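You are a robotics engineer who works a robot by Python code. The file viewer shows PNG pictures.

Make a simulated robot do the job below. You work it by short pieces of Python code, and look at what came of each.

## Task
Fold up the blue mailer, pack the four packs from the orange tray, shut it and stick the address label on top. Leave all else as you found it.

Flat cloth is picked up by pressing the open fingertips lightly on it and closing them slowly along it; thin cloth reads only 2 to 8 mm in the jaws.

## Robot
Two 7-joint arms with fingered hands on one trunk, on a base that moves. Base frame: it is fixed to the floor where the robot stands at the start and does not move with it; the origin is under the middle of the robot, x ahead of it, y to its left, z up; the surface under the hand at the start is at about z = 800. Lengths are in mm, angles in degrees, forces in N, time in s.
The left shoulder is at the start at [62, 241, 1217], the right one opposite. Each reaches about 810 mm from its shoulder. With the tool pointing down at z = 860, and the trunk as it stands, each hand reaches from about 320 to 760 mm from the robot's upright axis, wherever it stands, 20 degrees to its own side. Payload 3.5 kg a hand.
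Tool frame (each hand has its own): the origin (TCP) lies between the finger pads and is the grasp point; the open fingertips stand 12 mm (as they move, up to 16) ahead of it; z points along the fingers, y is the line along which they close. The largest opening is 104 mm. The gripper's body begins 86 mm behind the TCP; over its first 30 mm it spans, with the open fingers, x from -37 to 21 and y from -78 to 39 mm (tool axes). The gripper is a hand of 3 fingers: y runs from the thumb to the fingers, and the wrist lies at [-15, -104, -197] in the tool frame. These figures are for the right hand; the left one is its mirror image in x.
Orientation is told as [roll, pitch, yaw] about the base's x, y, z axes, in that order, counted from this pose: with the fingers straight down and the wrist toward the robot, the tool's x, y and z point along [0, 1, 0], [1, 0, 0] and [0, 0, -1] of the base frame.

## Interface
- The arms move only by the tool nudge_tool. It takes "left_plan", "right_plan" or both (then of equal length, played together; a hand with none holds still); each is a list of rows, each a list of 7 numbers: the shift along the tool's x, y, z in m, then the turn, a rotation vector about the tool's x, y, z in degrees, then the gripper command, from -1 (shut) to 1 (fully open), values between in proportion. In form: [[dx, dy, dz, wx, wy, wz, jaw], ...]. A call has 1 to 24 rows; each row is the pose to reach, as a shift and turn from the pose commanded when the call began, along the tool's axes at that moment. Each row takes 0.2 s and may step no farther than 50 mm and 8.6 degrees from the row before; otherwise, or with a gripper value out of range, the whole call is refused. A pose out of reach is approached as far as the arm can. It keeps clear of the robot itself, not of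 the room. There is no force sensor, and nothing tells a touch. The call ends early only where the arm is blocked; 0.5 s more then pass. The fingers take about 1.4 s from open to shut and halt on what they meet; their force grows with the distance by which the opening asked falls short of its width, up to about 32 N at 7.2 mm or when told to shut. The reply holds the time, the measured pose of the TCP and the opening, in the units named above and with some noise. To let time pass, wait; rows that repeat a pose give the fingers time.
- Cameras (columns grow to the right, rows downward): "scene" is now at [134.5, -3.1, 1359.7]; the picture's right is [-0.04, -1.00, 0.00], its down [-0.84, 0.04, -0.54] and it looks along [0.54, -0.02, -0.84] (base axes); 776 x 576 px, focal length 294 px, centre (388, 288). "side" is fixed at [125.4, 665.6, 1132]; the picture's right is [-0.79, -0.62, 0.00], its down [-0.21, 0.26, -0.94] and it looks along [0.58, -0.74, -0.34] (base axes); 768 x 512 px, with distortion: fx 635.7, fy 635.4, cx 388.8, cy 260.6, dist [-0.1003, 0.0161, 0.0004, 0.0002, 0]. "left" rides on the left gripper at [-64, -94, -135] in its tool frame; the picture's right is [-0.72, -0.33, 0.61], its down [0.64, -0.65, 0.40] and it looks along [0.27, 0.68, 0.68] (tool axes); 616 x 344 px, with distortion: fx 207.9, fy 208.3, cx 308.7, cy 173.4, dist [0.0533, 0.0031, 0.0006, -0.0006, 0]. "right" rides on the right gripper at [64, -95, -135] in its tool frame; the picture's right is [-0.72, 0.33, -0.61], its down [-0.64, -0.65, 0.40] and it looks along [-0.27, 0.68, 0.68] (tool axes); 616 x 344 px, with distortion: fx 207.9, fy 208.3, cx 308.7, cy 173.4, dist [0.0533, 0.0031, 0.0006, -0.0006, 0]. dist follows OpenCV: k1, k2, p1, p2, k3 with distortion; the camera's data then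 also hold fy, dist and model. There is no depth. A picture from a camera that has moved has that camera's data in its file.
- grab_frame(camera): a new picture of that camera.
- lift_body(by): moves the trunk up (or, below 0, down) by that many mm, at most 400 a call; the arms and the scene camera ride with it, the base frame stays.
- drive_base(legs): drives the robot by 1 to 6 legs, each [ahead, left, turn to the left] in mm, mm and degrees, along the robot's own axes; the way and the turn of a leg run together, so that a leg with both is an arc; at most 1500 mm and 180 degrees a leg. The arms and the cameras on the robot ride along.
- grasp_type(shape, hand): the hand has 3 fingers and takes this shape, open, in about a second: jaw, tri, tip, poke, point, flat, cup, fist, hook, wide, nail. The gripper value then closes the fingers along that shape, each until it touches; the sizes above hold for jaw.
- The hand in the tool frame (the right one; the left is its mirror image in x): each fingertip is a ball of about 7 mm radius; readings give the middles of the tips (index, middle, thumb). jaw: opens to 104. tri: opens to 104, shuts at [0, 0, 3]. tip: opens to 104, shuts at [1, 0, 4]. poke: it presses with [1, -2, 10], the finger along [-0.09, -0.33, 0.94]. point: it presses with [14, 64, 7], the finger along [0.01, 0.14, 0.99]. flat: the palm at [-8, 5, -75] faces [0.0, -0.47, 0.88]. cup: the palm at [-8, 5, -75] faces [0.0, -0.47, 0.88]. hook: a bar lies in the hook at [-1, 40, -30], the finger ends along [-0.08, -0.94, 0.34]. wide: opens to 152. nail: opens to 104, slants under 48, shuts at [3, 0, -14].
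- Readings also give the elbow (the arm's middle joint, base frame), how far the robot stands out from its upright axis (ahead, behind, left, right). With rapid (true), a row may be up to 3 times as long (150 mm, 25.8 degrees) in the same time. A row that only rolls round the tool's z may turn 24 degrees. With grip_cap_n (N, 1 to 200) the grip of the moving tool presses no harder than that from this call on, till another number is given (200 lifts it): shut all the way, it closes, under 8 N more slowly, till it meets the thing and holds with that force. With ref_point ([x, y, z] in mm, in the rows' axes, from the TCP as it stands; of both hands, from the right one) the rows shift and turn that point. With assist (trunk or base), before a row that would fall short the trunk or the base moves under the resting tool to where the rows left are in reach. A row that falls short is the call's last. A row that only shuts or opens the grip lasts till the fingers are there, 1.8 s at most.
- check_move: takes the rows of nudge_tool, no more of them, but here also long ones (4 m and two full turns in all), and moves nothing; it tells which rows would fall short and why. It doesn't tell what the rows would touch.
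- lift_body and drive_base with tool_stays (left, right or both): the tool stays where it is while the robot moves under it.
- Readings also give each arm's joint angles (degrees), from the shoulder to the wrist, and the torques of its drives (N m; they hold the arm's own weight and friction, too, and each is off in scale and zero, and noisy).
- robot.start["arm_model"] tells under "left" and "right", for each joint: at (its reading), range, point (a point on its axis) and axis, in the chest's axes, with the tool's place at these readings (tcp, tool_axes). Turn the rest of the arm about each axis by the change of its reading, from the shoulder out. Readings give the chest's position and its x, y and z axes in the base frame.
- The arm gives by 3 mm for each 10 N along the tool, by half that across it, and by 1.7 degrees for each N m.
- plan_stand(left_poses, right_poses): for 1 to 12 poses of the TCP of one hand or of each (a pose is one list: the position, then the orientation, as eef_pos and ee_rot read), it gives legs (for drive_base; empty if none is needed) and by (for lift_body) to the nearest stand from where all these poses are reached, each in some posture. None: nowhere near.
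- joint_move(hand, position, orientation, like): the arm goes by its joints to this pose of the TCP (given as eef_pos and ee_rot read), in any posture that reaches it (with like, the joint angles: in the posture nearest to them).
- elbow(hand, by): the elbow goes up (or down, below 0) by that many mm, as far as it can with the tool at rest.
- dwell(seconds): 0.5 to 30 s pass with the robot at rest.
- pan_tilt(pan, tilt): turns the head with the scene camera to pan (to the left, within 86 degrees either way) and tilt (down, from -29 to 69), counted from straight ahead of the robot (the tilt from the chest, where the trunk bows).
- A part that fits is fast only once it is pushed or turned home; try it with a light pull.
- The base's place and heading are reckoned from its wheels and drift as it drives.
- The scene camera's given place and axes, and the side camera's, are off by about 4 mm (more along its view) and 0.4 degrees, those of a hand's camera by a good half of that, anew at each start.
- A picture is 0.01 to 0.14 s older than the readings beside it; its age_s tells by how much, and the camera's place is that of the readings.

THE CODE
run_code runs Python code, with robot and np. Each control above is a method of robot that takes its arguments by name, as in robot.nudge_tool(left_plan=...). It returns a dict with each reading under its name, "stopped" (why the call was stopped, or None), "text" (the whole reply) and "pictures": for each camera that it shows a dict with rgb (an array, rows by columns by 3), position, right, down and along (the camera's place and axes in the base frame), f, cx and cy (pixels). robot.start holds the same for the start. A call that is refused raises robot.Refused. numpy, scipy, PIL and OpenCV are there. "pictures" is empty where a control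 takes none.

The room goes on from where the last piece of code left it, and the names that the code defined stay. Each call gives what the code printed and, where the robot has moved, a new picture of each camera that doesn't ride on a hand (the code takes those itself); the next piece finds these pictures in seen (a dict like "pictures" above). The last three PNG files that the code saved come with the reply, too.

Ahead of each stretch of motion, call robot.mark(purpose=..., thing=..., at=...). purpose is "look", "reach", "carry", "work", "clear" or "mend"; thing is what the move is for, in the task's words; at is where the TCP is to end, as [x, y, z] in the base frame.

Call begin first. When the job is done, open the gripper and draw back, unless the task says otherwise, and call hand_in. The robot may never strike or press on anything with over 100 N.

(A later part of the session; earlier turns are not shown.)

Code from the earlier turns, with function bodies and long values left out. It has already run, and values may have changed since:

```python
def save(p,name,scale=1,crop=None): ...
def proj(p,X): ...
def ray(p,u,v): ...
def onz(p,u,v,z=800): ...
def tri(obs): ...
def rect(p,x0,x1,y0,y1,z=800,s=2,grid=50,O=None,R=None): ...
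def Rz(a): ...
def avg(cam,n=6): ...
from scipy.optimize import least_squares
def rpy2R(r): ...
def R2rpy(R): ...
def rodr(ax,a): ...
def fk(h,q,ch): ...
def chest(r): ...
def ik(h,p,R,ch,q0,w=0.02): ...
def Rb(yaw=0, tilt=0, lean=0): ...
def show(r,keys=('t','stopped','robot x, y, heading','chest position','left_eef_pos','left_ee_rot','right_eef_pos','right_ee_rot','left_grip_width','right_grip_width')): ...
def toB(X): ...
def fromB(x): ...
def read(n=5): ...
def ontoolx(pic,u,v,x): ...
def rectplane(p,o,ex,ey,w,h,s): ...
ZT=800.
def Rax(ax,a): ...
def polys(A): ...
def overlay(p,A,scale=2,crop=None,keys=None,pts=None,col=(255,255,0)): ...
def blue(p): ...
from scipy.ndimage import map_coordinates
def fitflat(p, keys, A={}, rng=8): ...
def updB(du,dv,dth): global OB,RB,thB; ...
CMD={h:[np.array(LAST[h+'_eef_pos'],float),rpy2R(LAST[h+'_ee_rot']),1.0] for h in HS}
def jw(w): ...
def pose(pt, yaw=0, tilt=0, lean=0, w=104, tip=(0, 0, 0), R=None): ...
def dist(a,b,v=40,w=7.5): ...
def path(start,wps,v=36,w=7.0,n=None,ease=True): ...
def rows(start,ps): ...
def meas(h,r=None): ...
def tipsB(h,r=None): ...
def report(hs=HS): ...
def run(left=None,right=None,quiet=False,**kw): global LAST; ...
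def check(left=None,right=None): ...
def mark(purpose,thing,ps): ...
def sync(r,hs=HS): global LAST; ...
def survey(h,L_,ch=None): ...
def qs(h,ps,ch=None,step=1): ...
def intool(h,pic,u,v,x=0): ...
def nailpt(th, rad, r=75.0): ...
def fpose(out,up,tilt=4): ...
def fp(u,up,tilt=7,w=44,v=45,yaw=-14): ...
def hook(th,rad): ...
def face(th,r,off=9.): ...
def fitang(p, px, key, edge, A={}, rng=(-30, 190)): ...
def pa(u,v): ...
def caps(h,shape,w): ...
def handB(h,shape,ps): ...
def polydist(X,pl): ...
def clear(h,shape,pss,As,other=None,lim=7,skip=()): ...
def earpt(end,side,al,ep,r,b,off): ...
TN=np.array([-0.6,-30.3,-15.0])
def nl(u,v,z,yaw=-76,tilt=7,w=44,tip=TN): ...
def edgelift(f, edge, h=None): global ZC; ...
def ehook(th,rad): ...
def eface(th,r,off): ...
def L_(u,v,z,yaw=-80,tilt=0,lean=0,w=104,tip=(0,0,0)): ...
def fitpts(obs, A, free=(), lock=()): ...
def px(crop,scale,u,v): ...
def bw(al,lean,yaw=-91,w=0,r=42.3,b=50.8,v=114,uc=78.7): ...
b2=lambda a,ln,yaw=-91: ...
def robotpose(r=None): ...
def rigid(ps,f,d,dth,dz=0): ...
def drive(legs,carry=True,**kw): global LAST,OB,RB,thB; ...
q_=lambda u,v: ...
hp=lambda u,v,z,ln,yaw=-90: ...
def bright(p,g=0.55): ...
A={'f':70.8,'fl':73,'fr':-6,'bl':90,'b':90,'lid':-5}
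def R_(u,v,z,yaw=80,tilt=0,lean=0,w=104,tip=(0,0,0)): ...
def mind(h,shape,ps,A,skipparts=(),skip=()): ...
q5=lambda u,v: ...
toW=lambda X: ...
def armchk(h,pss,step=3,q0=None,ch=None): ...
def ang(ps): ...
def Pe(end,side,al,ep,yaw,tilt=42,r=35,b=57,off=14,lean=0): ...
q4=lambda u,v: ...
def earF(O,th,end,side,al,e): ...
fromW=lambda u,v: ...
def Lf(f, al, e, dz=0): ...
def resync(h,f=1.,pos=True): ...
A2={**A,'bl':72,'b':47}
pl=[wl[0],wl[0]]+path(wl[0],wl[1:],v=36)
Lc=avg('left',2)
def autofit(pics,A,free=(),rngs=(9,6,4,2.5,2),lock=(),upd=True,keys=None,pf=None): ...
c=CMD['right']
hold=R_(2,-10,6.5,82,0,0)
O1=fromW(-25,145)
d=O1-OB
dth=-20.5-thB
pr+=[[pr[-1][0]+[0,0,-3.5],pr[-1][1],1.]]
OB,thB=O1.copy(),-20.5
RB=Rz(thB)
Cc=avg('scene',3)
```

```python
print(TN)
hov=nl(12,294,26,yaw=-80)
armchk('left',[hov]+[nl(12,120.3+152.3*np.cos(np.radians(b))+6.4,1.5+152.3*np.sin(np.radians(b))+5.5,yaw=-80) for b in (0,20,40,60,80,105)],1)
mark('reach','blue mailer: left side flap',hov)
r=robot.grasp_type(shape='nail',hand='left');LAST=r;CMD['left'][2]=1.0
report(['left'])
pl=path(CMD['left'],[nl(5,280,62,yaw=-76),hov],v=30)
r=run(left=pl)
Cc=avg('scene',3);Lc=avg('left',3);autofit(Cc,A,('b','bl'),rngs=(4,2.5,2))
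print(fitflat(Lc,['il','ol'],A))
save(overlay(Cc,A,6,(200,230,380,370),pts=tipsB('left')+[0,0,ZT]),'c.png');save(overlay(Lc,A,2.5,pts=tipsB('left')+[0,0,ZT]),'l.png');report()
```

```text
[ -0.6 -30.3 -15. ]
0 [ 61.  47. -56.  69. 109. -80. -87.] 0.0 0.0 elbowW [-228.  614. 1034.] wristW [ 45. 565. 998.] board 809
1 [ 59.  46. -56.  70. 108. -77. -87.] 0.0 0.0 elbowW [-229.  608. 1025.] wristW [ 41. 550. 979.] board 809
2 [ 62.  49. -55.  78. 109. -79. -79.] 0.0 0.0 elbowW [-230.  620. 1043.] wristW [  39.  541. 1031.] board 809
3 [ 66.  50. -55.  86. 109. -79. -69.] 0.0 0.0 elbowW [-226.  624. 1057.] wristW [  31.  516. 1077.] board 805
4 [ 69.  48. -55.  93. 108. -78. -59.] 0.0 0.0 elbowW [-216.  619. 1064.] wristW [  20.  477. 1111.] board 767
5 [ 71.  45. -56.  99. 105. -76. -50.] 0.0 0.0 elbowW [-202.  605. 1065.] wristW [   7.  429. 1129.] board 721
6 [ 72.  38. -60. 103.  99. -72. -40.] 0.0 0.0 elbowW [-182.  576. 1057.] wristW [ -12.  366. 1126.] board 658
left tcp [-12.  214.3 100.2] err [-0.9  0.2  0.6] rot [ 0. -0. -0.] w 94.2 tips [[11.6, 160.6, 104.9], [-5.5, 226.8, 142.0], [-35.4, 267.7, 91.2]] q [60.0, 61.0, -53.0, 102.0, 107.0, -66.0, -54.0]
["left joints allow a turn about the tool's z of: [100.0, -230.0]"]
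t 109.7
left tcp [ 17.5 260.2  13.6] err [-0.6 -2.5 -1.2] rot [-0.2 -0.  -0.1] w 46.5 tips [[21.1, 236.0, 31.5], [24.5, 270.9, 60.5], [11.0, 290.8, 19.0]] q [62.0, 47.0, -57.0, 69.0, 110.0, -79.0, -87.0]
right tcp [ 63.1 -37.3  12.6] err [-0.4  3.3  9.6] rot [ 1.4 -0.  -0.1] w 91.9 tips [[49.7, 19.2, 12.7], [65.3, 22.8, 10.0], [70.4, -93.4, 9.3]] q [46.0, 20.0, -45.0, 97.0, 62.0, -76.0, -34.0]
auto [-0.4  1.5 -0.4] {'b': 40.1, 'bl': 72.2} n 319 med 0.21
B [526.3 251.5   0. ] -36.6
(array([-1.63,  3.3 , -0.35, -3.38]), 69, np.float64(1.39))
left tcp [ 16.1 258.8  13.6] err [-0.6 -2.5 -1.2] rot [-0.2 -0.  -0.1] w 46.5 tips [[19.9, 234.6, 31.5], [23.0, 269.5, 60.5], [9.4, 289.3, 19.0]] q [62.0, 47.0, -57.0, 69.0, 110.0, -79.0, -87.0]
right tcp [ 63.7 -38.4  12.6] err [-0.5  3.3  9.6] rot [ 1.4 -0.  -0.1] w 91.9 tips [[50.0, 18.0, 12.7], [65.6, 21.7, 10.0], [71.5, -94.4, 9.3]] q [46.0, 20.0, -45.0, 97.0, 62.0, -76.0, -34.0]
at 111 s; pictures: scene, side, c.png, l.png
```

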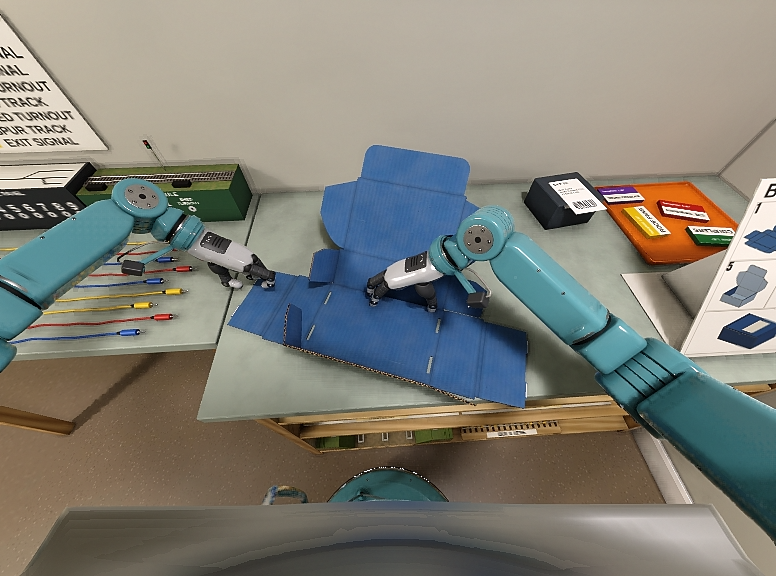

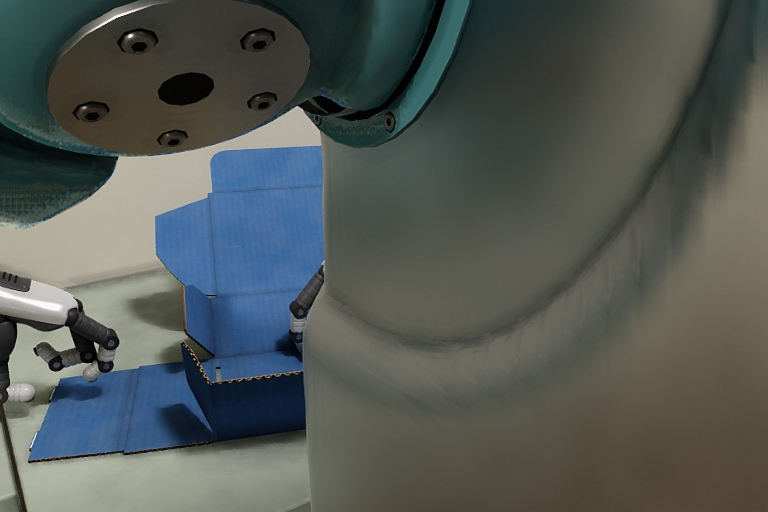

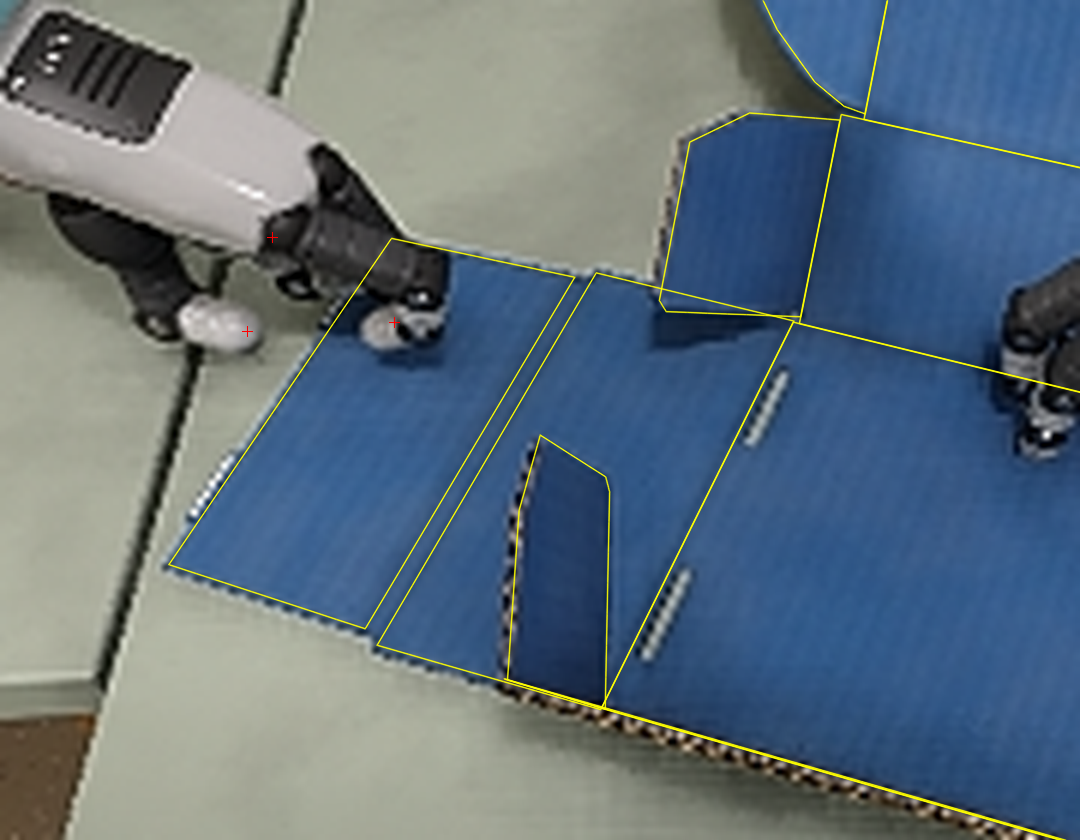

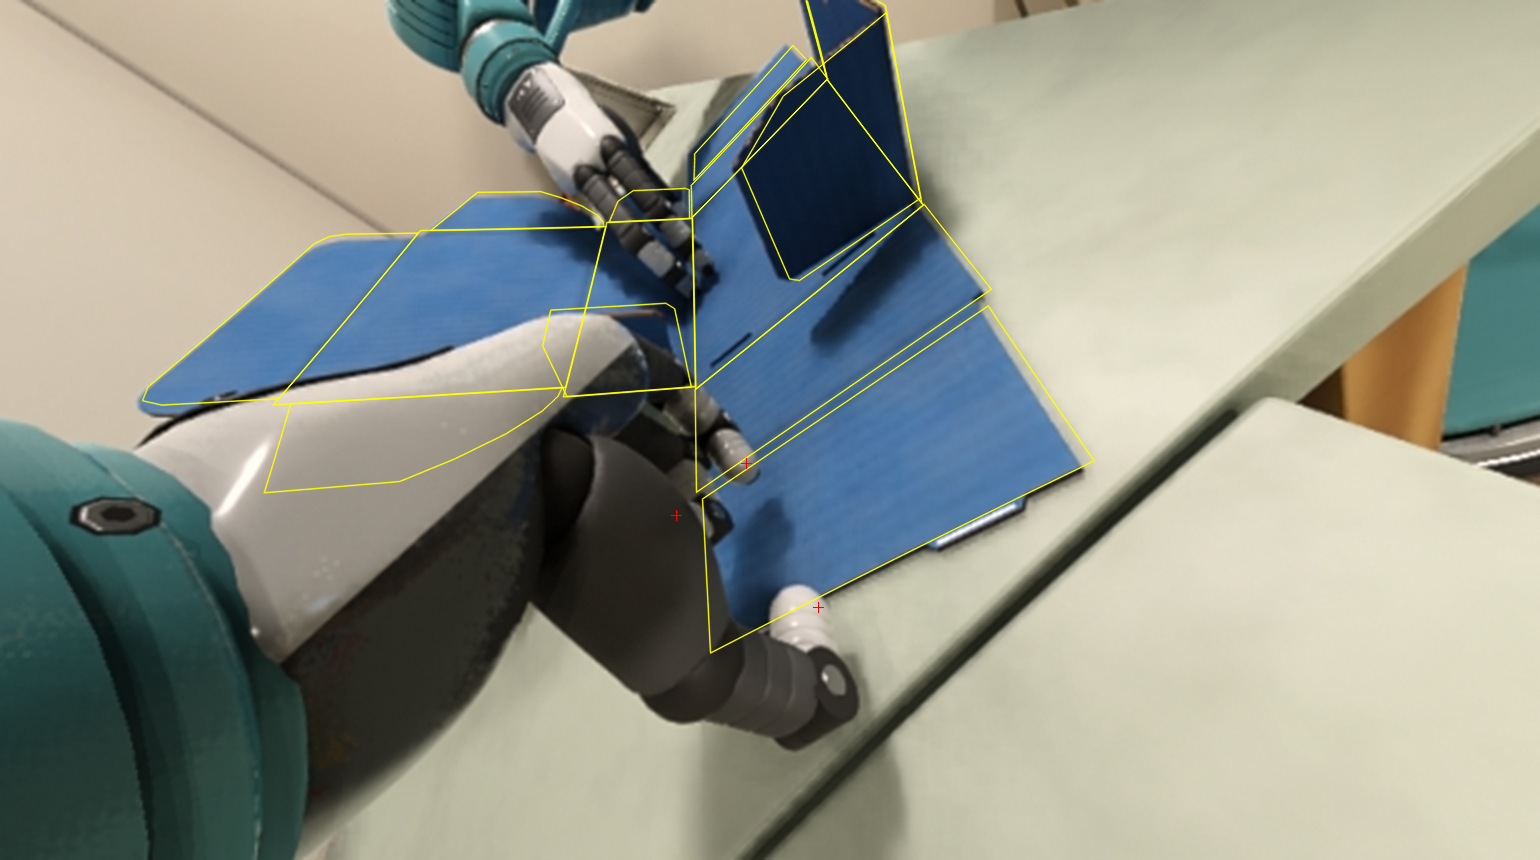

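```python
resync('left',.7)
def arcN(side,b,u=12,rad=152.8,yaw=80,tilt=7,w=44):
    a=np.radians(b);tip=TN*[side,1,1]
    return pose((u,side*(120.3+rad*np.cos(a)+6.4),1.5+rad*np.sin(a)+5.5),-side*yaw,tilt,w=w,tip=tip)
p1=nl(12,289.7,12,yaw=-80);p2=nl(12,289.7,4.8,yaw=-80);p3=nl(12,284,5.5,yaw=-80);p4=nl(12,279.4,6,yaw=-80)
pl=[p1,p2,p2,p3,p4,p4]+[arcN(1,b) for b in (1.5,4,8,13,19,25)]
mark('work','blue mailer: left side flap',pl)
r=run(left=pl)
Cc=avg('scene',3);Lc=avg('left',2)
save(overlay(Cc,{**A,'ol':25},5,(200,200,420,380),pts=tipsB('left')+[0,0,ZT]),'c.png');save(overlay(Lc,{**A,'ol':25},2,pts=tipsB('left')+[0,0,ZT]),'l.png')
```

```text
["left joints allow a turn about the tool's z of: [110.0, -220.0]"]
t 113.4
left tcp [ 18.  236.   61.3] err [-0.1  2.1  0.9] rot [-0.1 -0.  -0.2] w 44.0 tips [[21.6, 209.0, 78.7], [25.0, 246.6, 108.2], [12.2, 267.2, 72.5]] q [65.0, 49.0, -57.0, 78.0, 110.0, -79.0, -78.0]
right tcp [ 64.  -38.9  12.8] err [-0.2  2.9  9.8] rot [ 1.4 -0.  -0.1] w 91.0 tips [[50.2, 17.5, 12.9], [65.8, 21.2, 10.2], [71.7, -94.9, 9.5]] q [46.0, 20.0, -45.0, 96.0, 62.0, -76.0, -34.0]
at 114 s; pictures: scene, side, c.png, l.png
```

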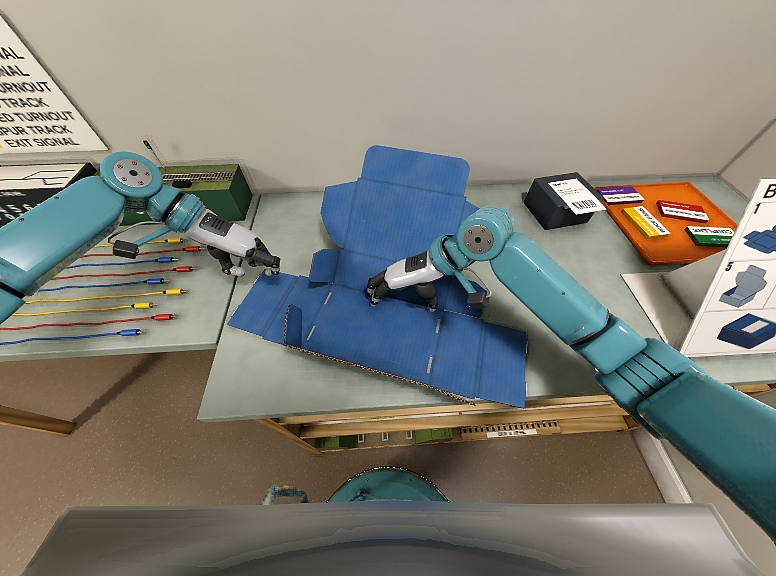

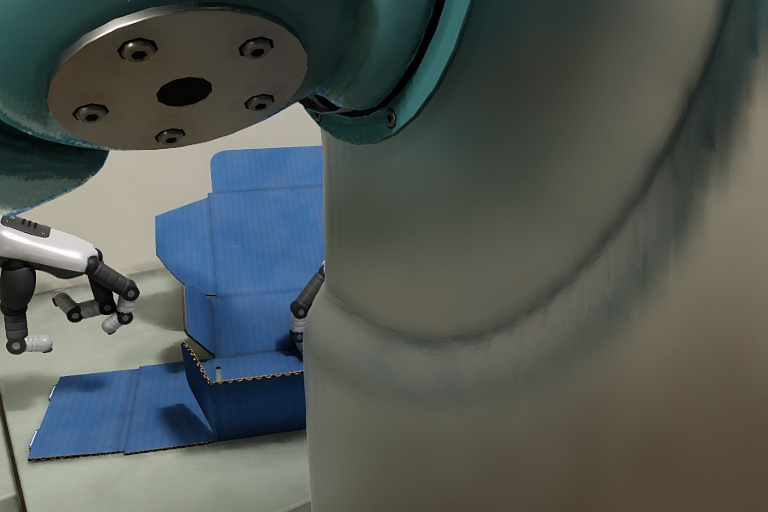

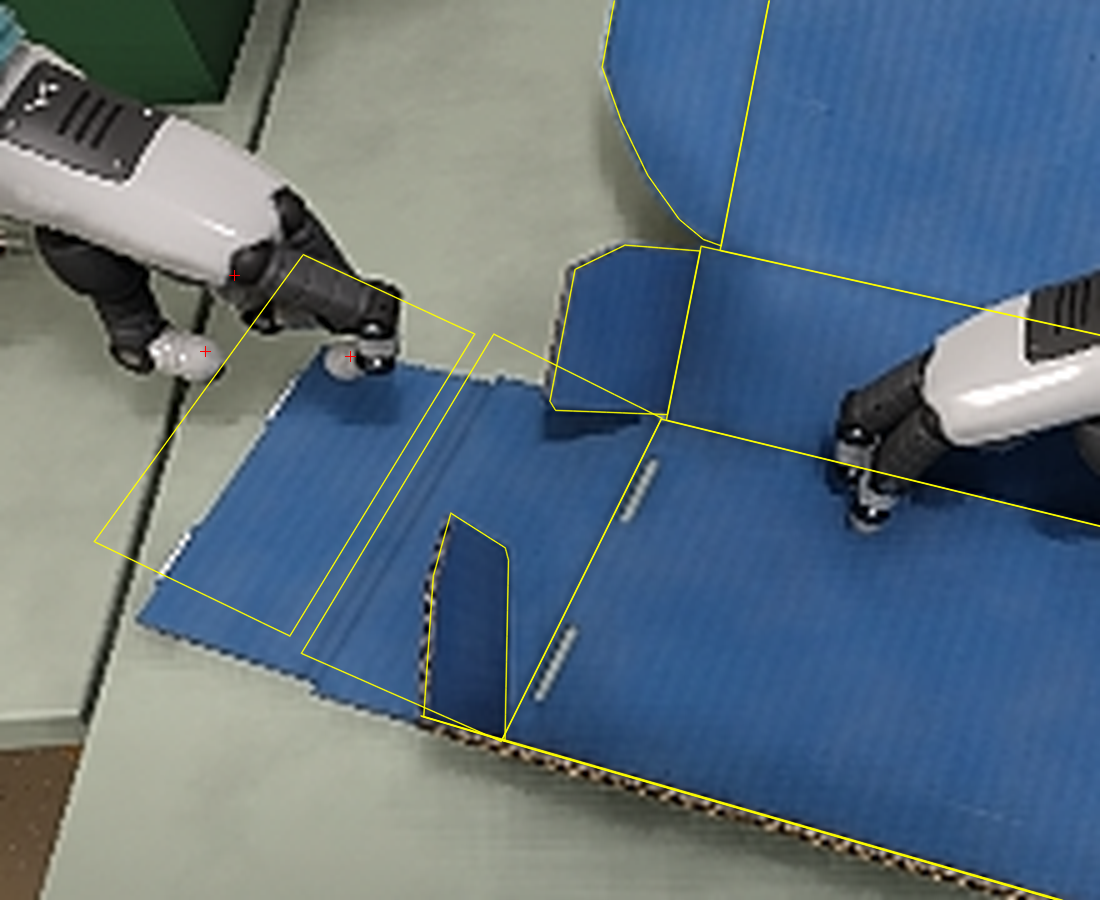

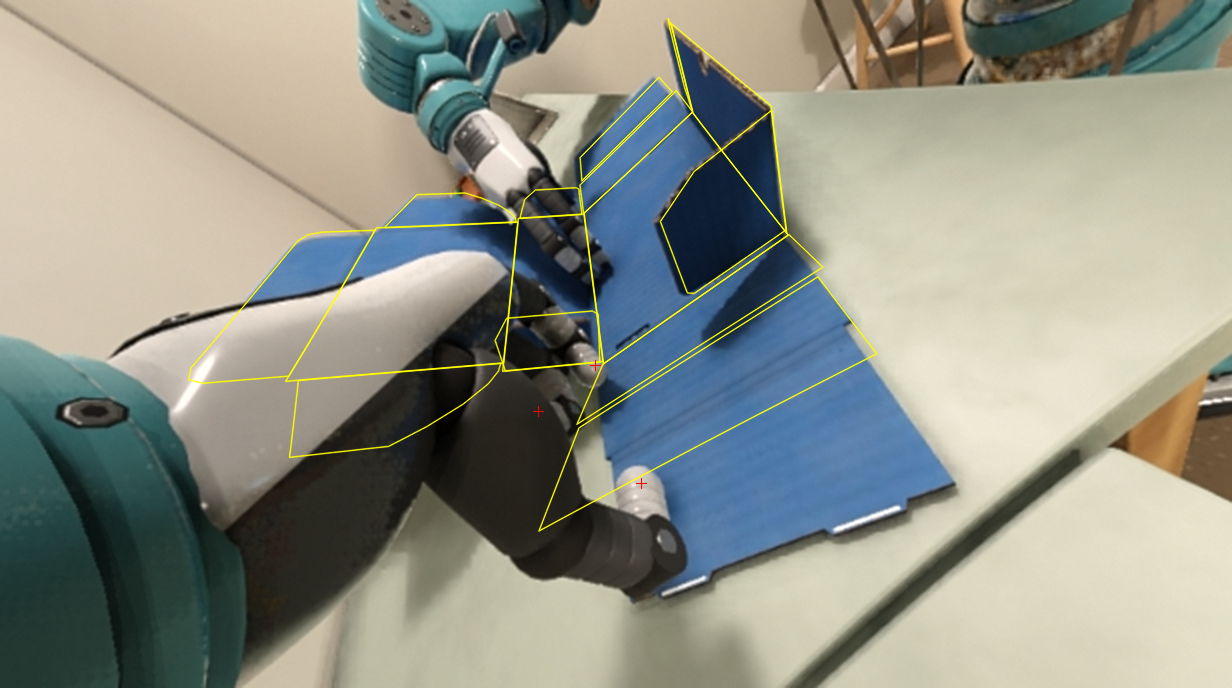

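```python
resync('left',1.)
pl=path(CMD['left'],[nl(12,287,30,yaw=-80),p1],v=24)+[p2,p2,p3,p4,p4]
mark('mend','blue mailer: left side flap',pl)
r=run(left=pl)
Cc=avg('scene',3);Lc=avg('left',2);Sc=avg('side',2)
save(overlay(Cc,A,8,(200,250,330,360),pts=tipsB('left')+[0,0,ZT]),'c.png');save(overlay(Lc,A,5,(220,130,460,330),pts=tipsB('left')+[0,0,ZT]),'l.png');save(Sc,'s.png',6,(0,320,180,480))
```

```text
["left joints allow a turn about the tool's z of: [100.0, -230.0]"]
t 116.2
left tcp [ 18.7 249.8  -2.7] err [0.5 1.7 2.5] rot [ 0.1 -0.1 -0.1] w 44.3 tips [[22.4, 222.7, 14.6], [25.6, 260.3, 44.3], [12.8, 281.0, 8.6]] q [60.0, 45.0, -57.0, 68.0, 108.0, -78.0, -88.0]
right tcp [ 64.4 -39.   12.7] err [0.2 2.8 9.7] rot [ 1.4 -0.1  0.1] w 90.7 tips [[50.4, 17.4, 12.8], [66.0, 21.2, 10.1], [70.7, -95.3, 10.3]] q [46.0, 20.0, -45.0, 96.0, 62.0, -76.0, -34.0]
at 117 s; pictures: scene, side, c.png, l.png, s.png
```

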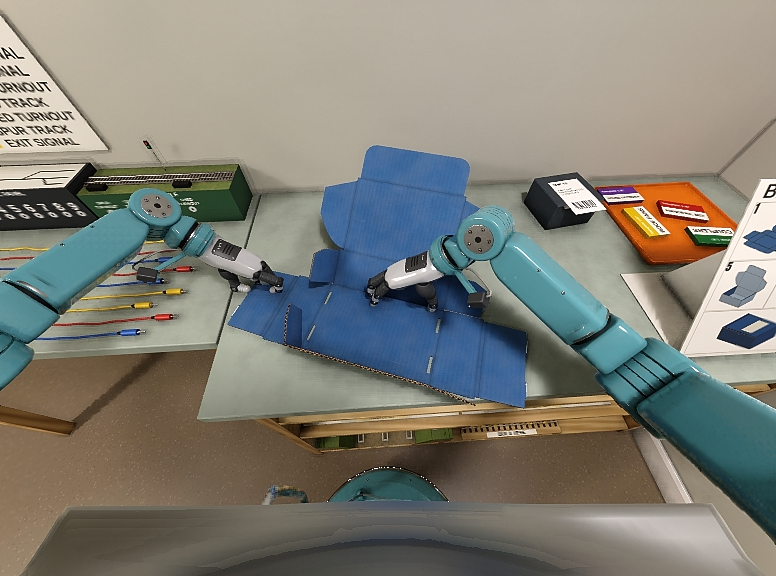

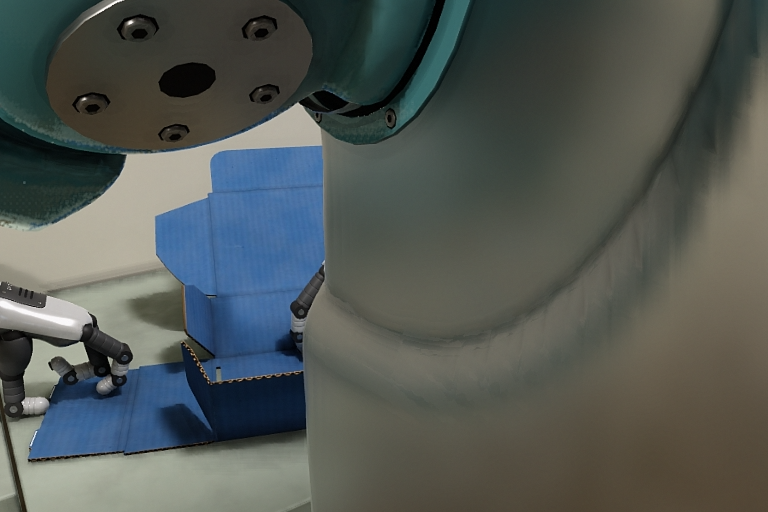

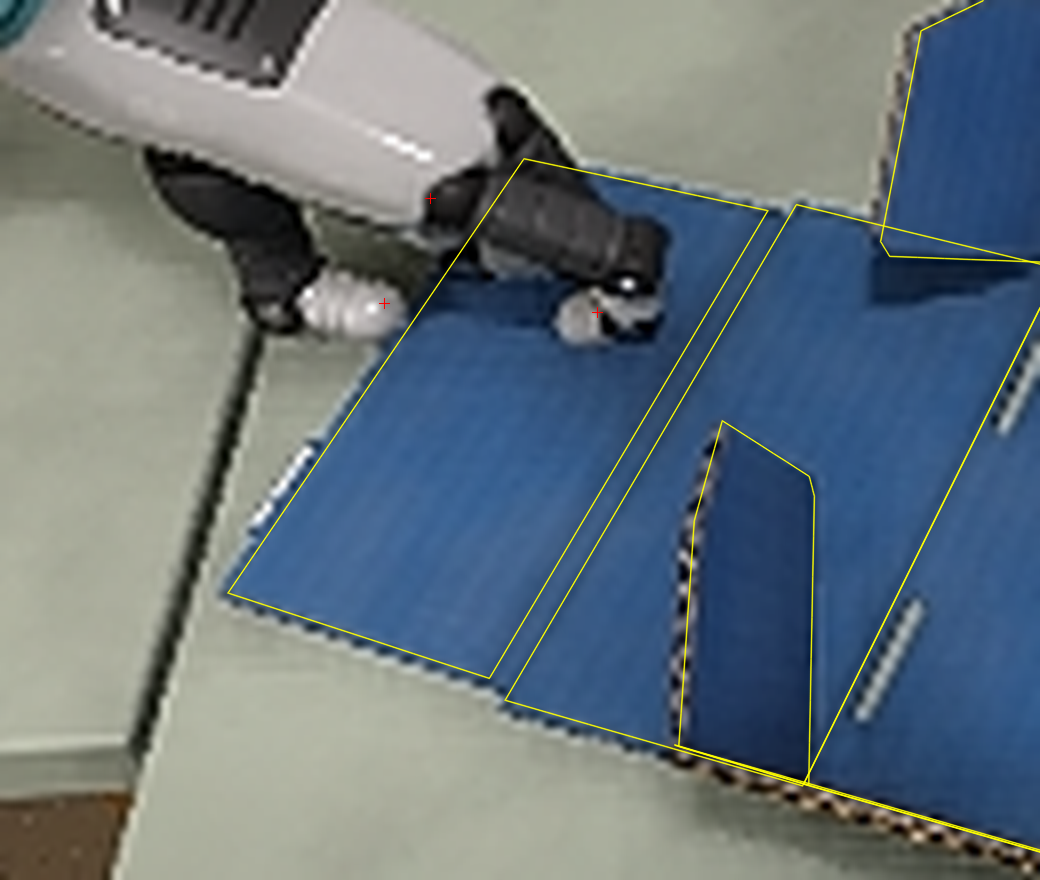

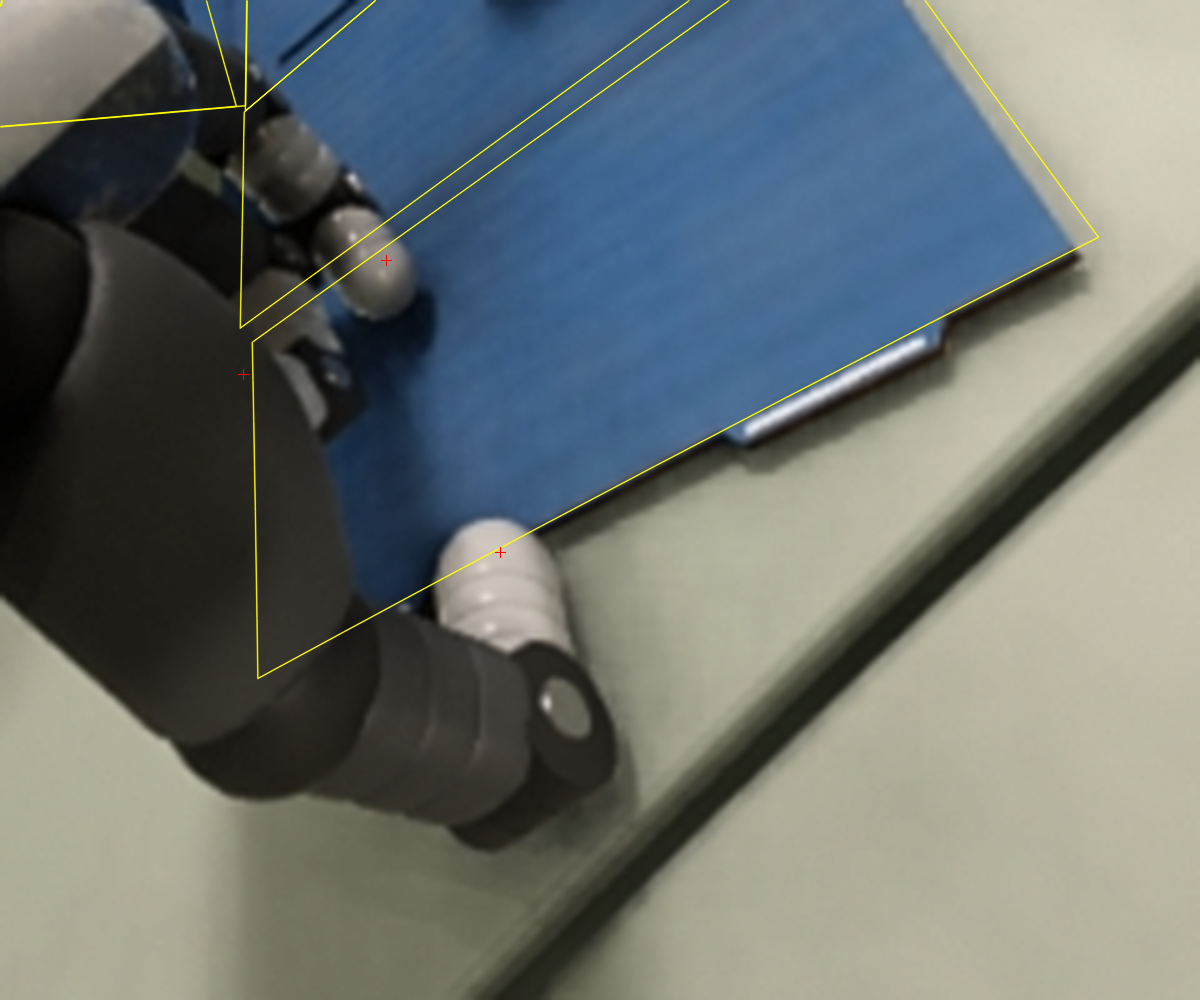

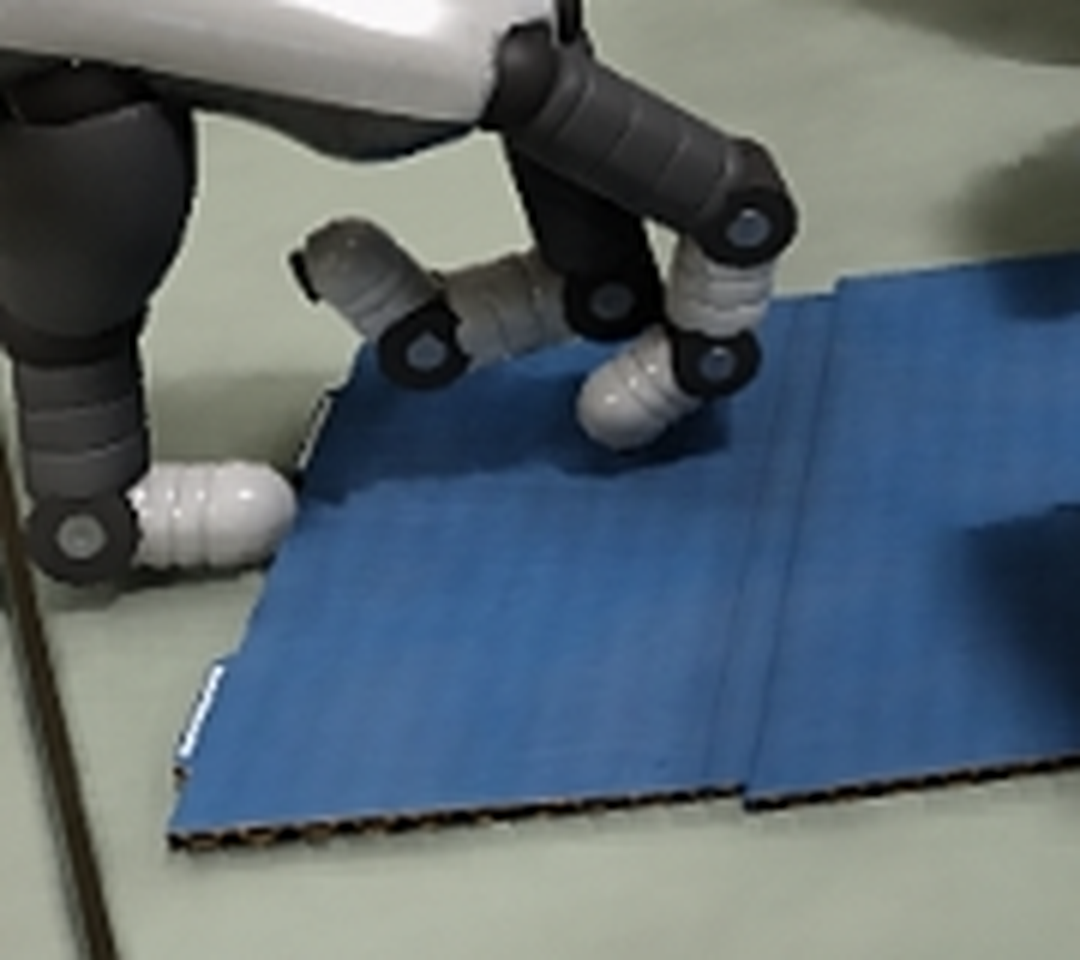

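```python
p5=nl(12,277.0,5.5,yaw=-80)
r=run(left=[p5,p5],quiet=True);report(['left'])
pl=[arcN(1,b,rad=150.4) for b in (0.6,1.6,3.2,5.5,8)]
r=run(left=pl)
Cc=avg('scene',2);Sc=avg('side',2)
save(overlay(Cc,{**A,'ol':8},8,(200,250,330,360),pts=tipsB('left')+[0,0,ZT]),'c.png');save(Sc,'s.png',5,(0,280,260,480))
```

```text
["left joints allow a turn about the tool's z of: [100.0, -230.0]"]
left tcp [ 19.  249.4  -2.8] err [0.8 3.7 2.9] rot [ 0.2 -0.1 -0.1] w 44.2 tips [[22.7, 222.3, 14.5], [25.9, 259.8, 44.2], [13.1, 280.6, 8.5]] q [60.0, 45.0, -57.0, 68.0, 108.0, -78.0, -88.0]
["left joints allow a turn about the tool's z of: [100.0, -220.0]"]
t 121.1
left tcp [ 18.9 246.4  17.1] err [0.7 2.  0.4] rot [ 0.2  0.  -0.1] w 43.8 tips [[22.6, 219.3, 34.4], [25.9, 256.8, 64.1], [13.0, 277.5, 28.4]] q [61.0, 47.0, -56.0, 72.0, 108.0, -78.0, -84.0]
right tcp [ 65.4 -39.6  13.9] err [ 1.2  2.2 10.9] rot [ 1.4 -0.1  0.1] w 90.7 tips [[51.5, 16.8, 14.0], [68.0, 19.1, 11.3], [73.3, -95.9, 11.5]] q [46.0, 20.0, -45.0, 96.0, 62.0, -76.0, -34.0]
at 122 s; pictures: scene, side, c.png, s.png
```

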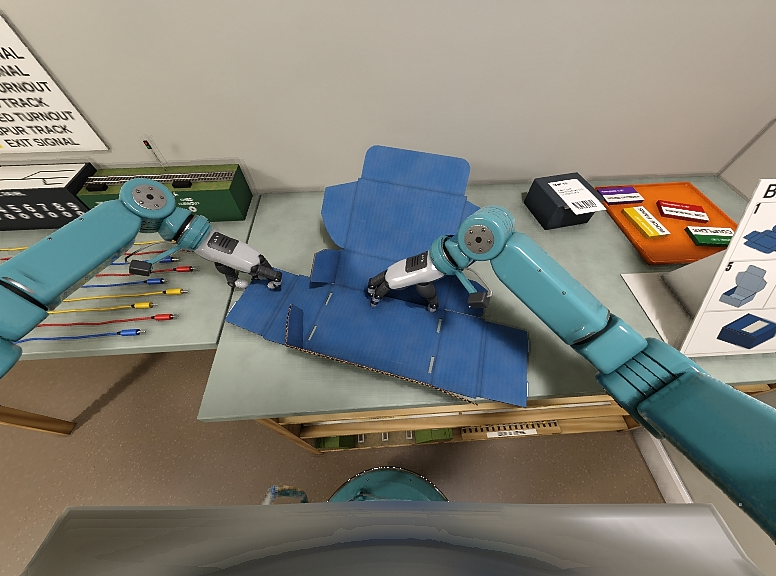

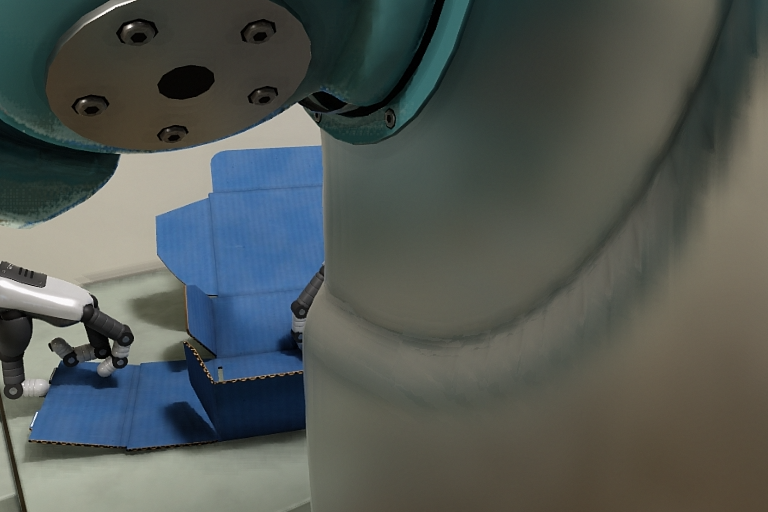

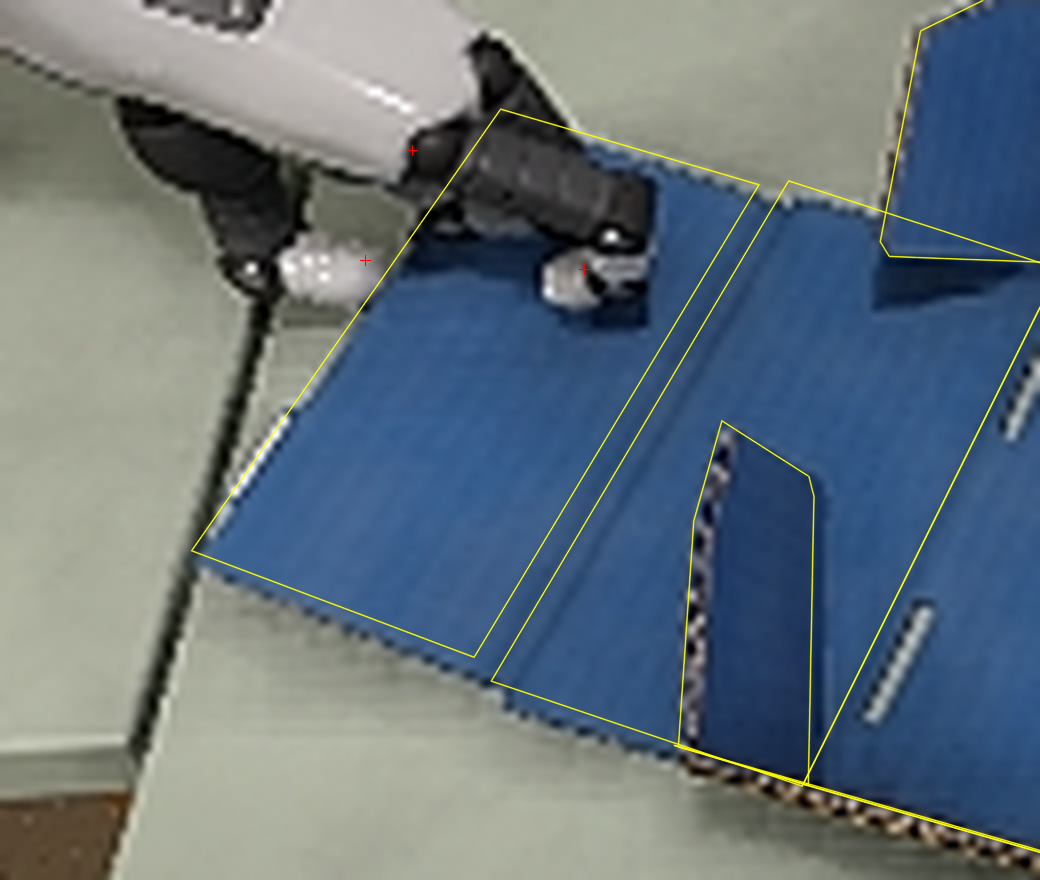

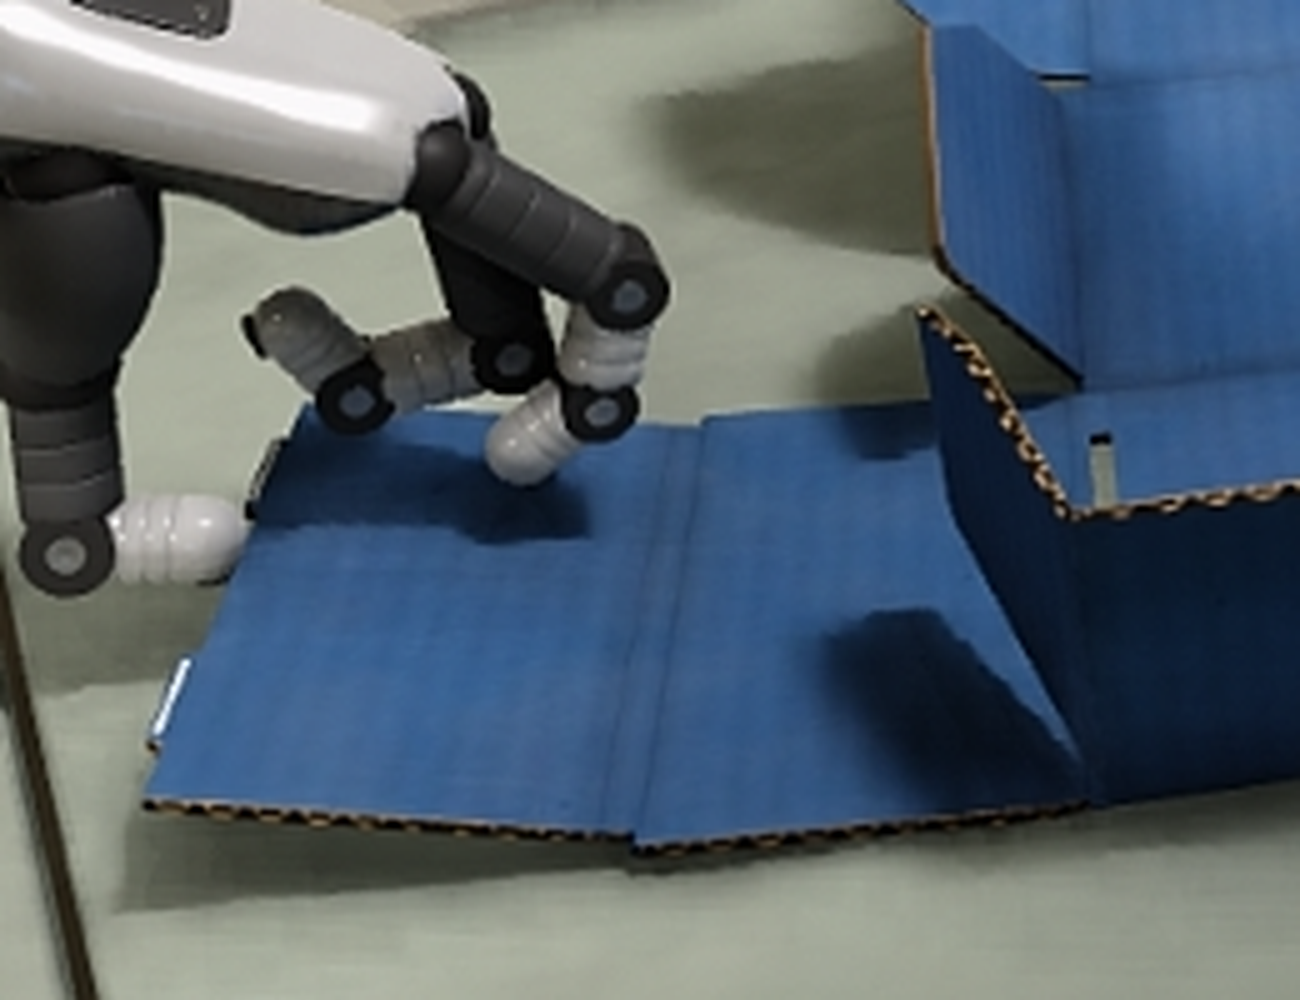

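```python
A.update(ol=2.5,il=11);autofit(Cc,A,('ol','il','b'),rngs=(3,2.5,2))
def chain(be,ph,r=73,n=0):
    # (s,z) of the point r along the inner wall, n off its outer face side
    b=np.radians(be);m=np.radians(be+ph/2);a=np.radians(be+ph)
    return np.array([76.7*np.cos(b)+6.5*np.cos(m)+r*np.cos(a)+n*np.sin(a),1.5+76.7*np.sin(b)+6.5*np.sin(m)+r*np.sin(a)-n*np.cos(a)])
def nailAt(side,sz,u=12,yaw=80,tilt=7,w=44): return pose((u,side*(120.3+sz[0]),sz[1]),-side*yaw,tilt,w=w,tip=TN*[side,1,1])
tb=tipsB('left')[2];off=np.array([tb[1]-120.3,tb[2]])-chain(A['ol'],A['il']);print(off)
kb=[(5,15,-1.8),(9,19,-1.6),(15,24,-1.3),(22,29,-1),(30,34,-1),(38,38,-1),(46,42,-1)]
pl=[nailAt(1,chain(b,f)+off+[d,0]) for b,f,d in kb]
print([(toB(p[0]+p[1]@TN)-[0,0,ZT]).round(1).tolist() for p in [CMD['left']]+pl])
r=run(left=pl)
Cc=avg('scene',2);Sc=avg('side',2)
save(overlay(Cc,{**A,'ol':46,'il':42},6,(200,200,400,370),pts=tipsB('left')+[0,0,ZT]),'c.png');save(Sc,'s.png',4,(0,180,330,480))
```

```text
auto [ 0.7 -3.2  0.5] {'ol': 2.7, 'il': 13.3, 'b': 40.1} n 326 med 0.22
B [525.  248.5   0. ] -36.09
[7.07665809 2.13990923]
[[13.9, 278.7, 27.9], [12.0, 276.9, 36.7], [12.0, 272.2, 52.0], [12.0, 262.7, 72.4], [12.0, 248.7, 93.0], [12.0, 229.2, 112.4], [12.0, 208.0, 127.1], [12.0, 184.7, 137.8]]
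["left joints allow a turn about the tool's z of: [130.0, -190.0]"]
t 125.4
left tcp [ 17.7 151.3 129.2] err [-0.4 -2.2  2.6] rot [ 0.5 -0.2  0. ] w 43.8 tips [[21.4, 124.1, 146.3], [24.5, 161.4, 176.3], [11.8, 182.3, 140.7]] q [70.0, 47.0, -57.0, 96.0, 107.0, -76.0, -56.0]
right tcp [ 62.8 -37.9  12.7] err [-0.4  1.3  9.7] rot [ 1.3 -0.1  0.1] w 89.7 tips [[49.3, 18.6, 12.7], [66.0, 22.3, 10.5], [69.2, -92.8, 9.8]] q [46.0, 20.0, -45.0, 96.0, 62.0, -76.0, -34.0]
at 126 s; pictures: scene, side, c.png, s.png
```

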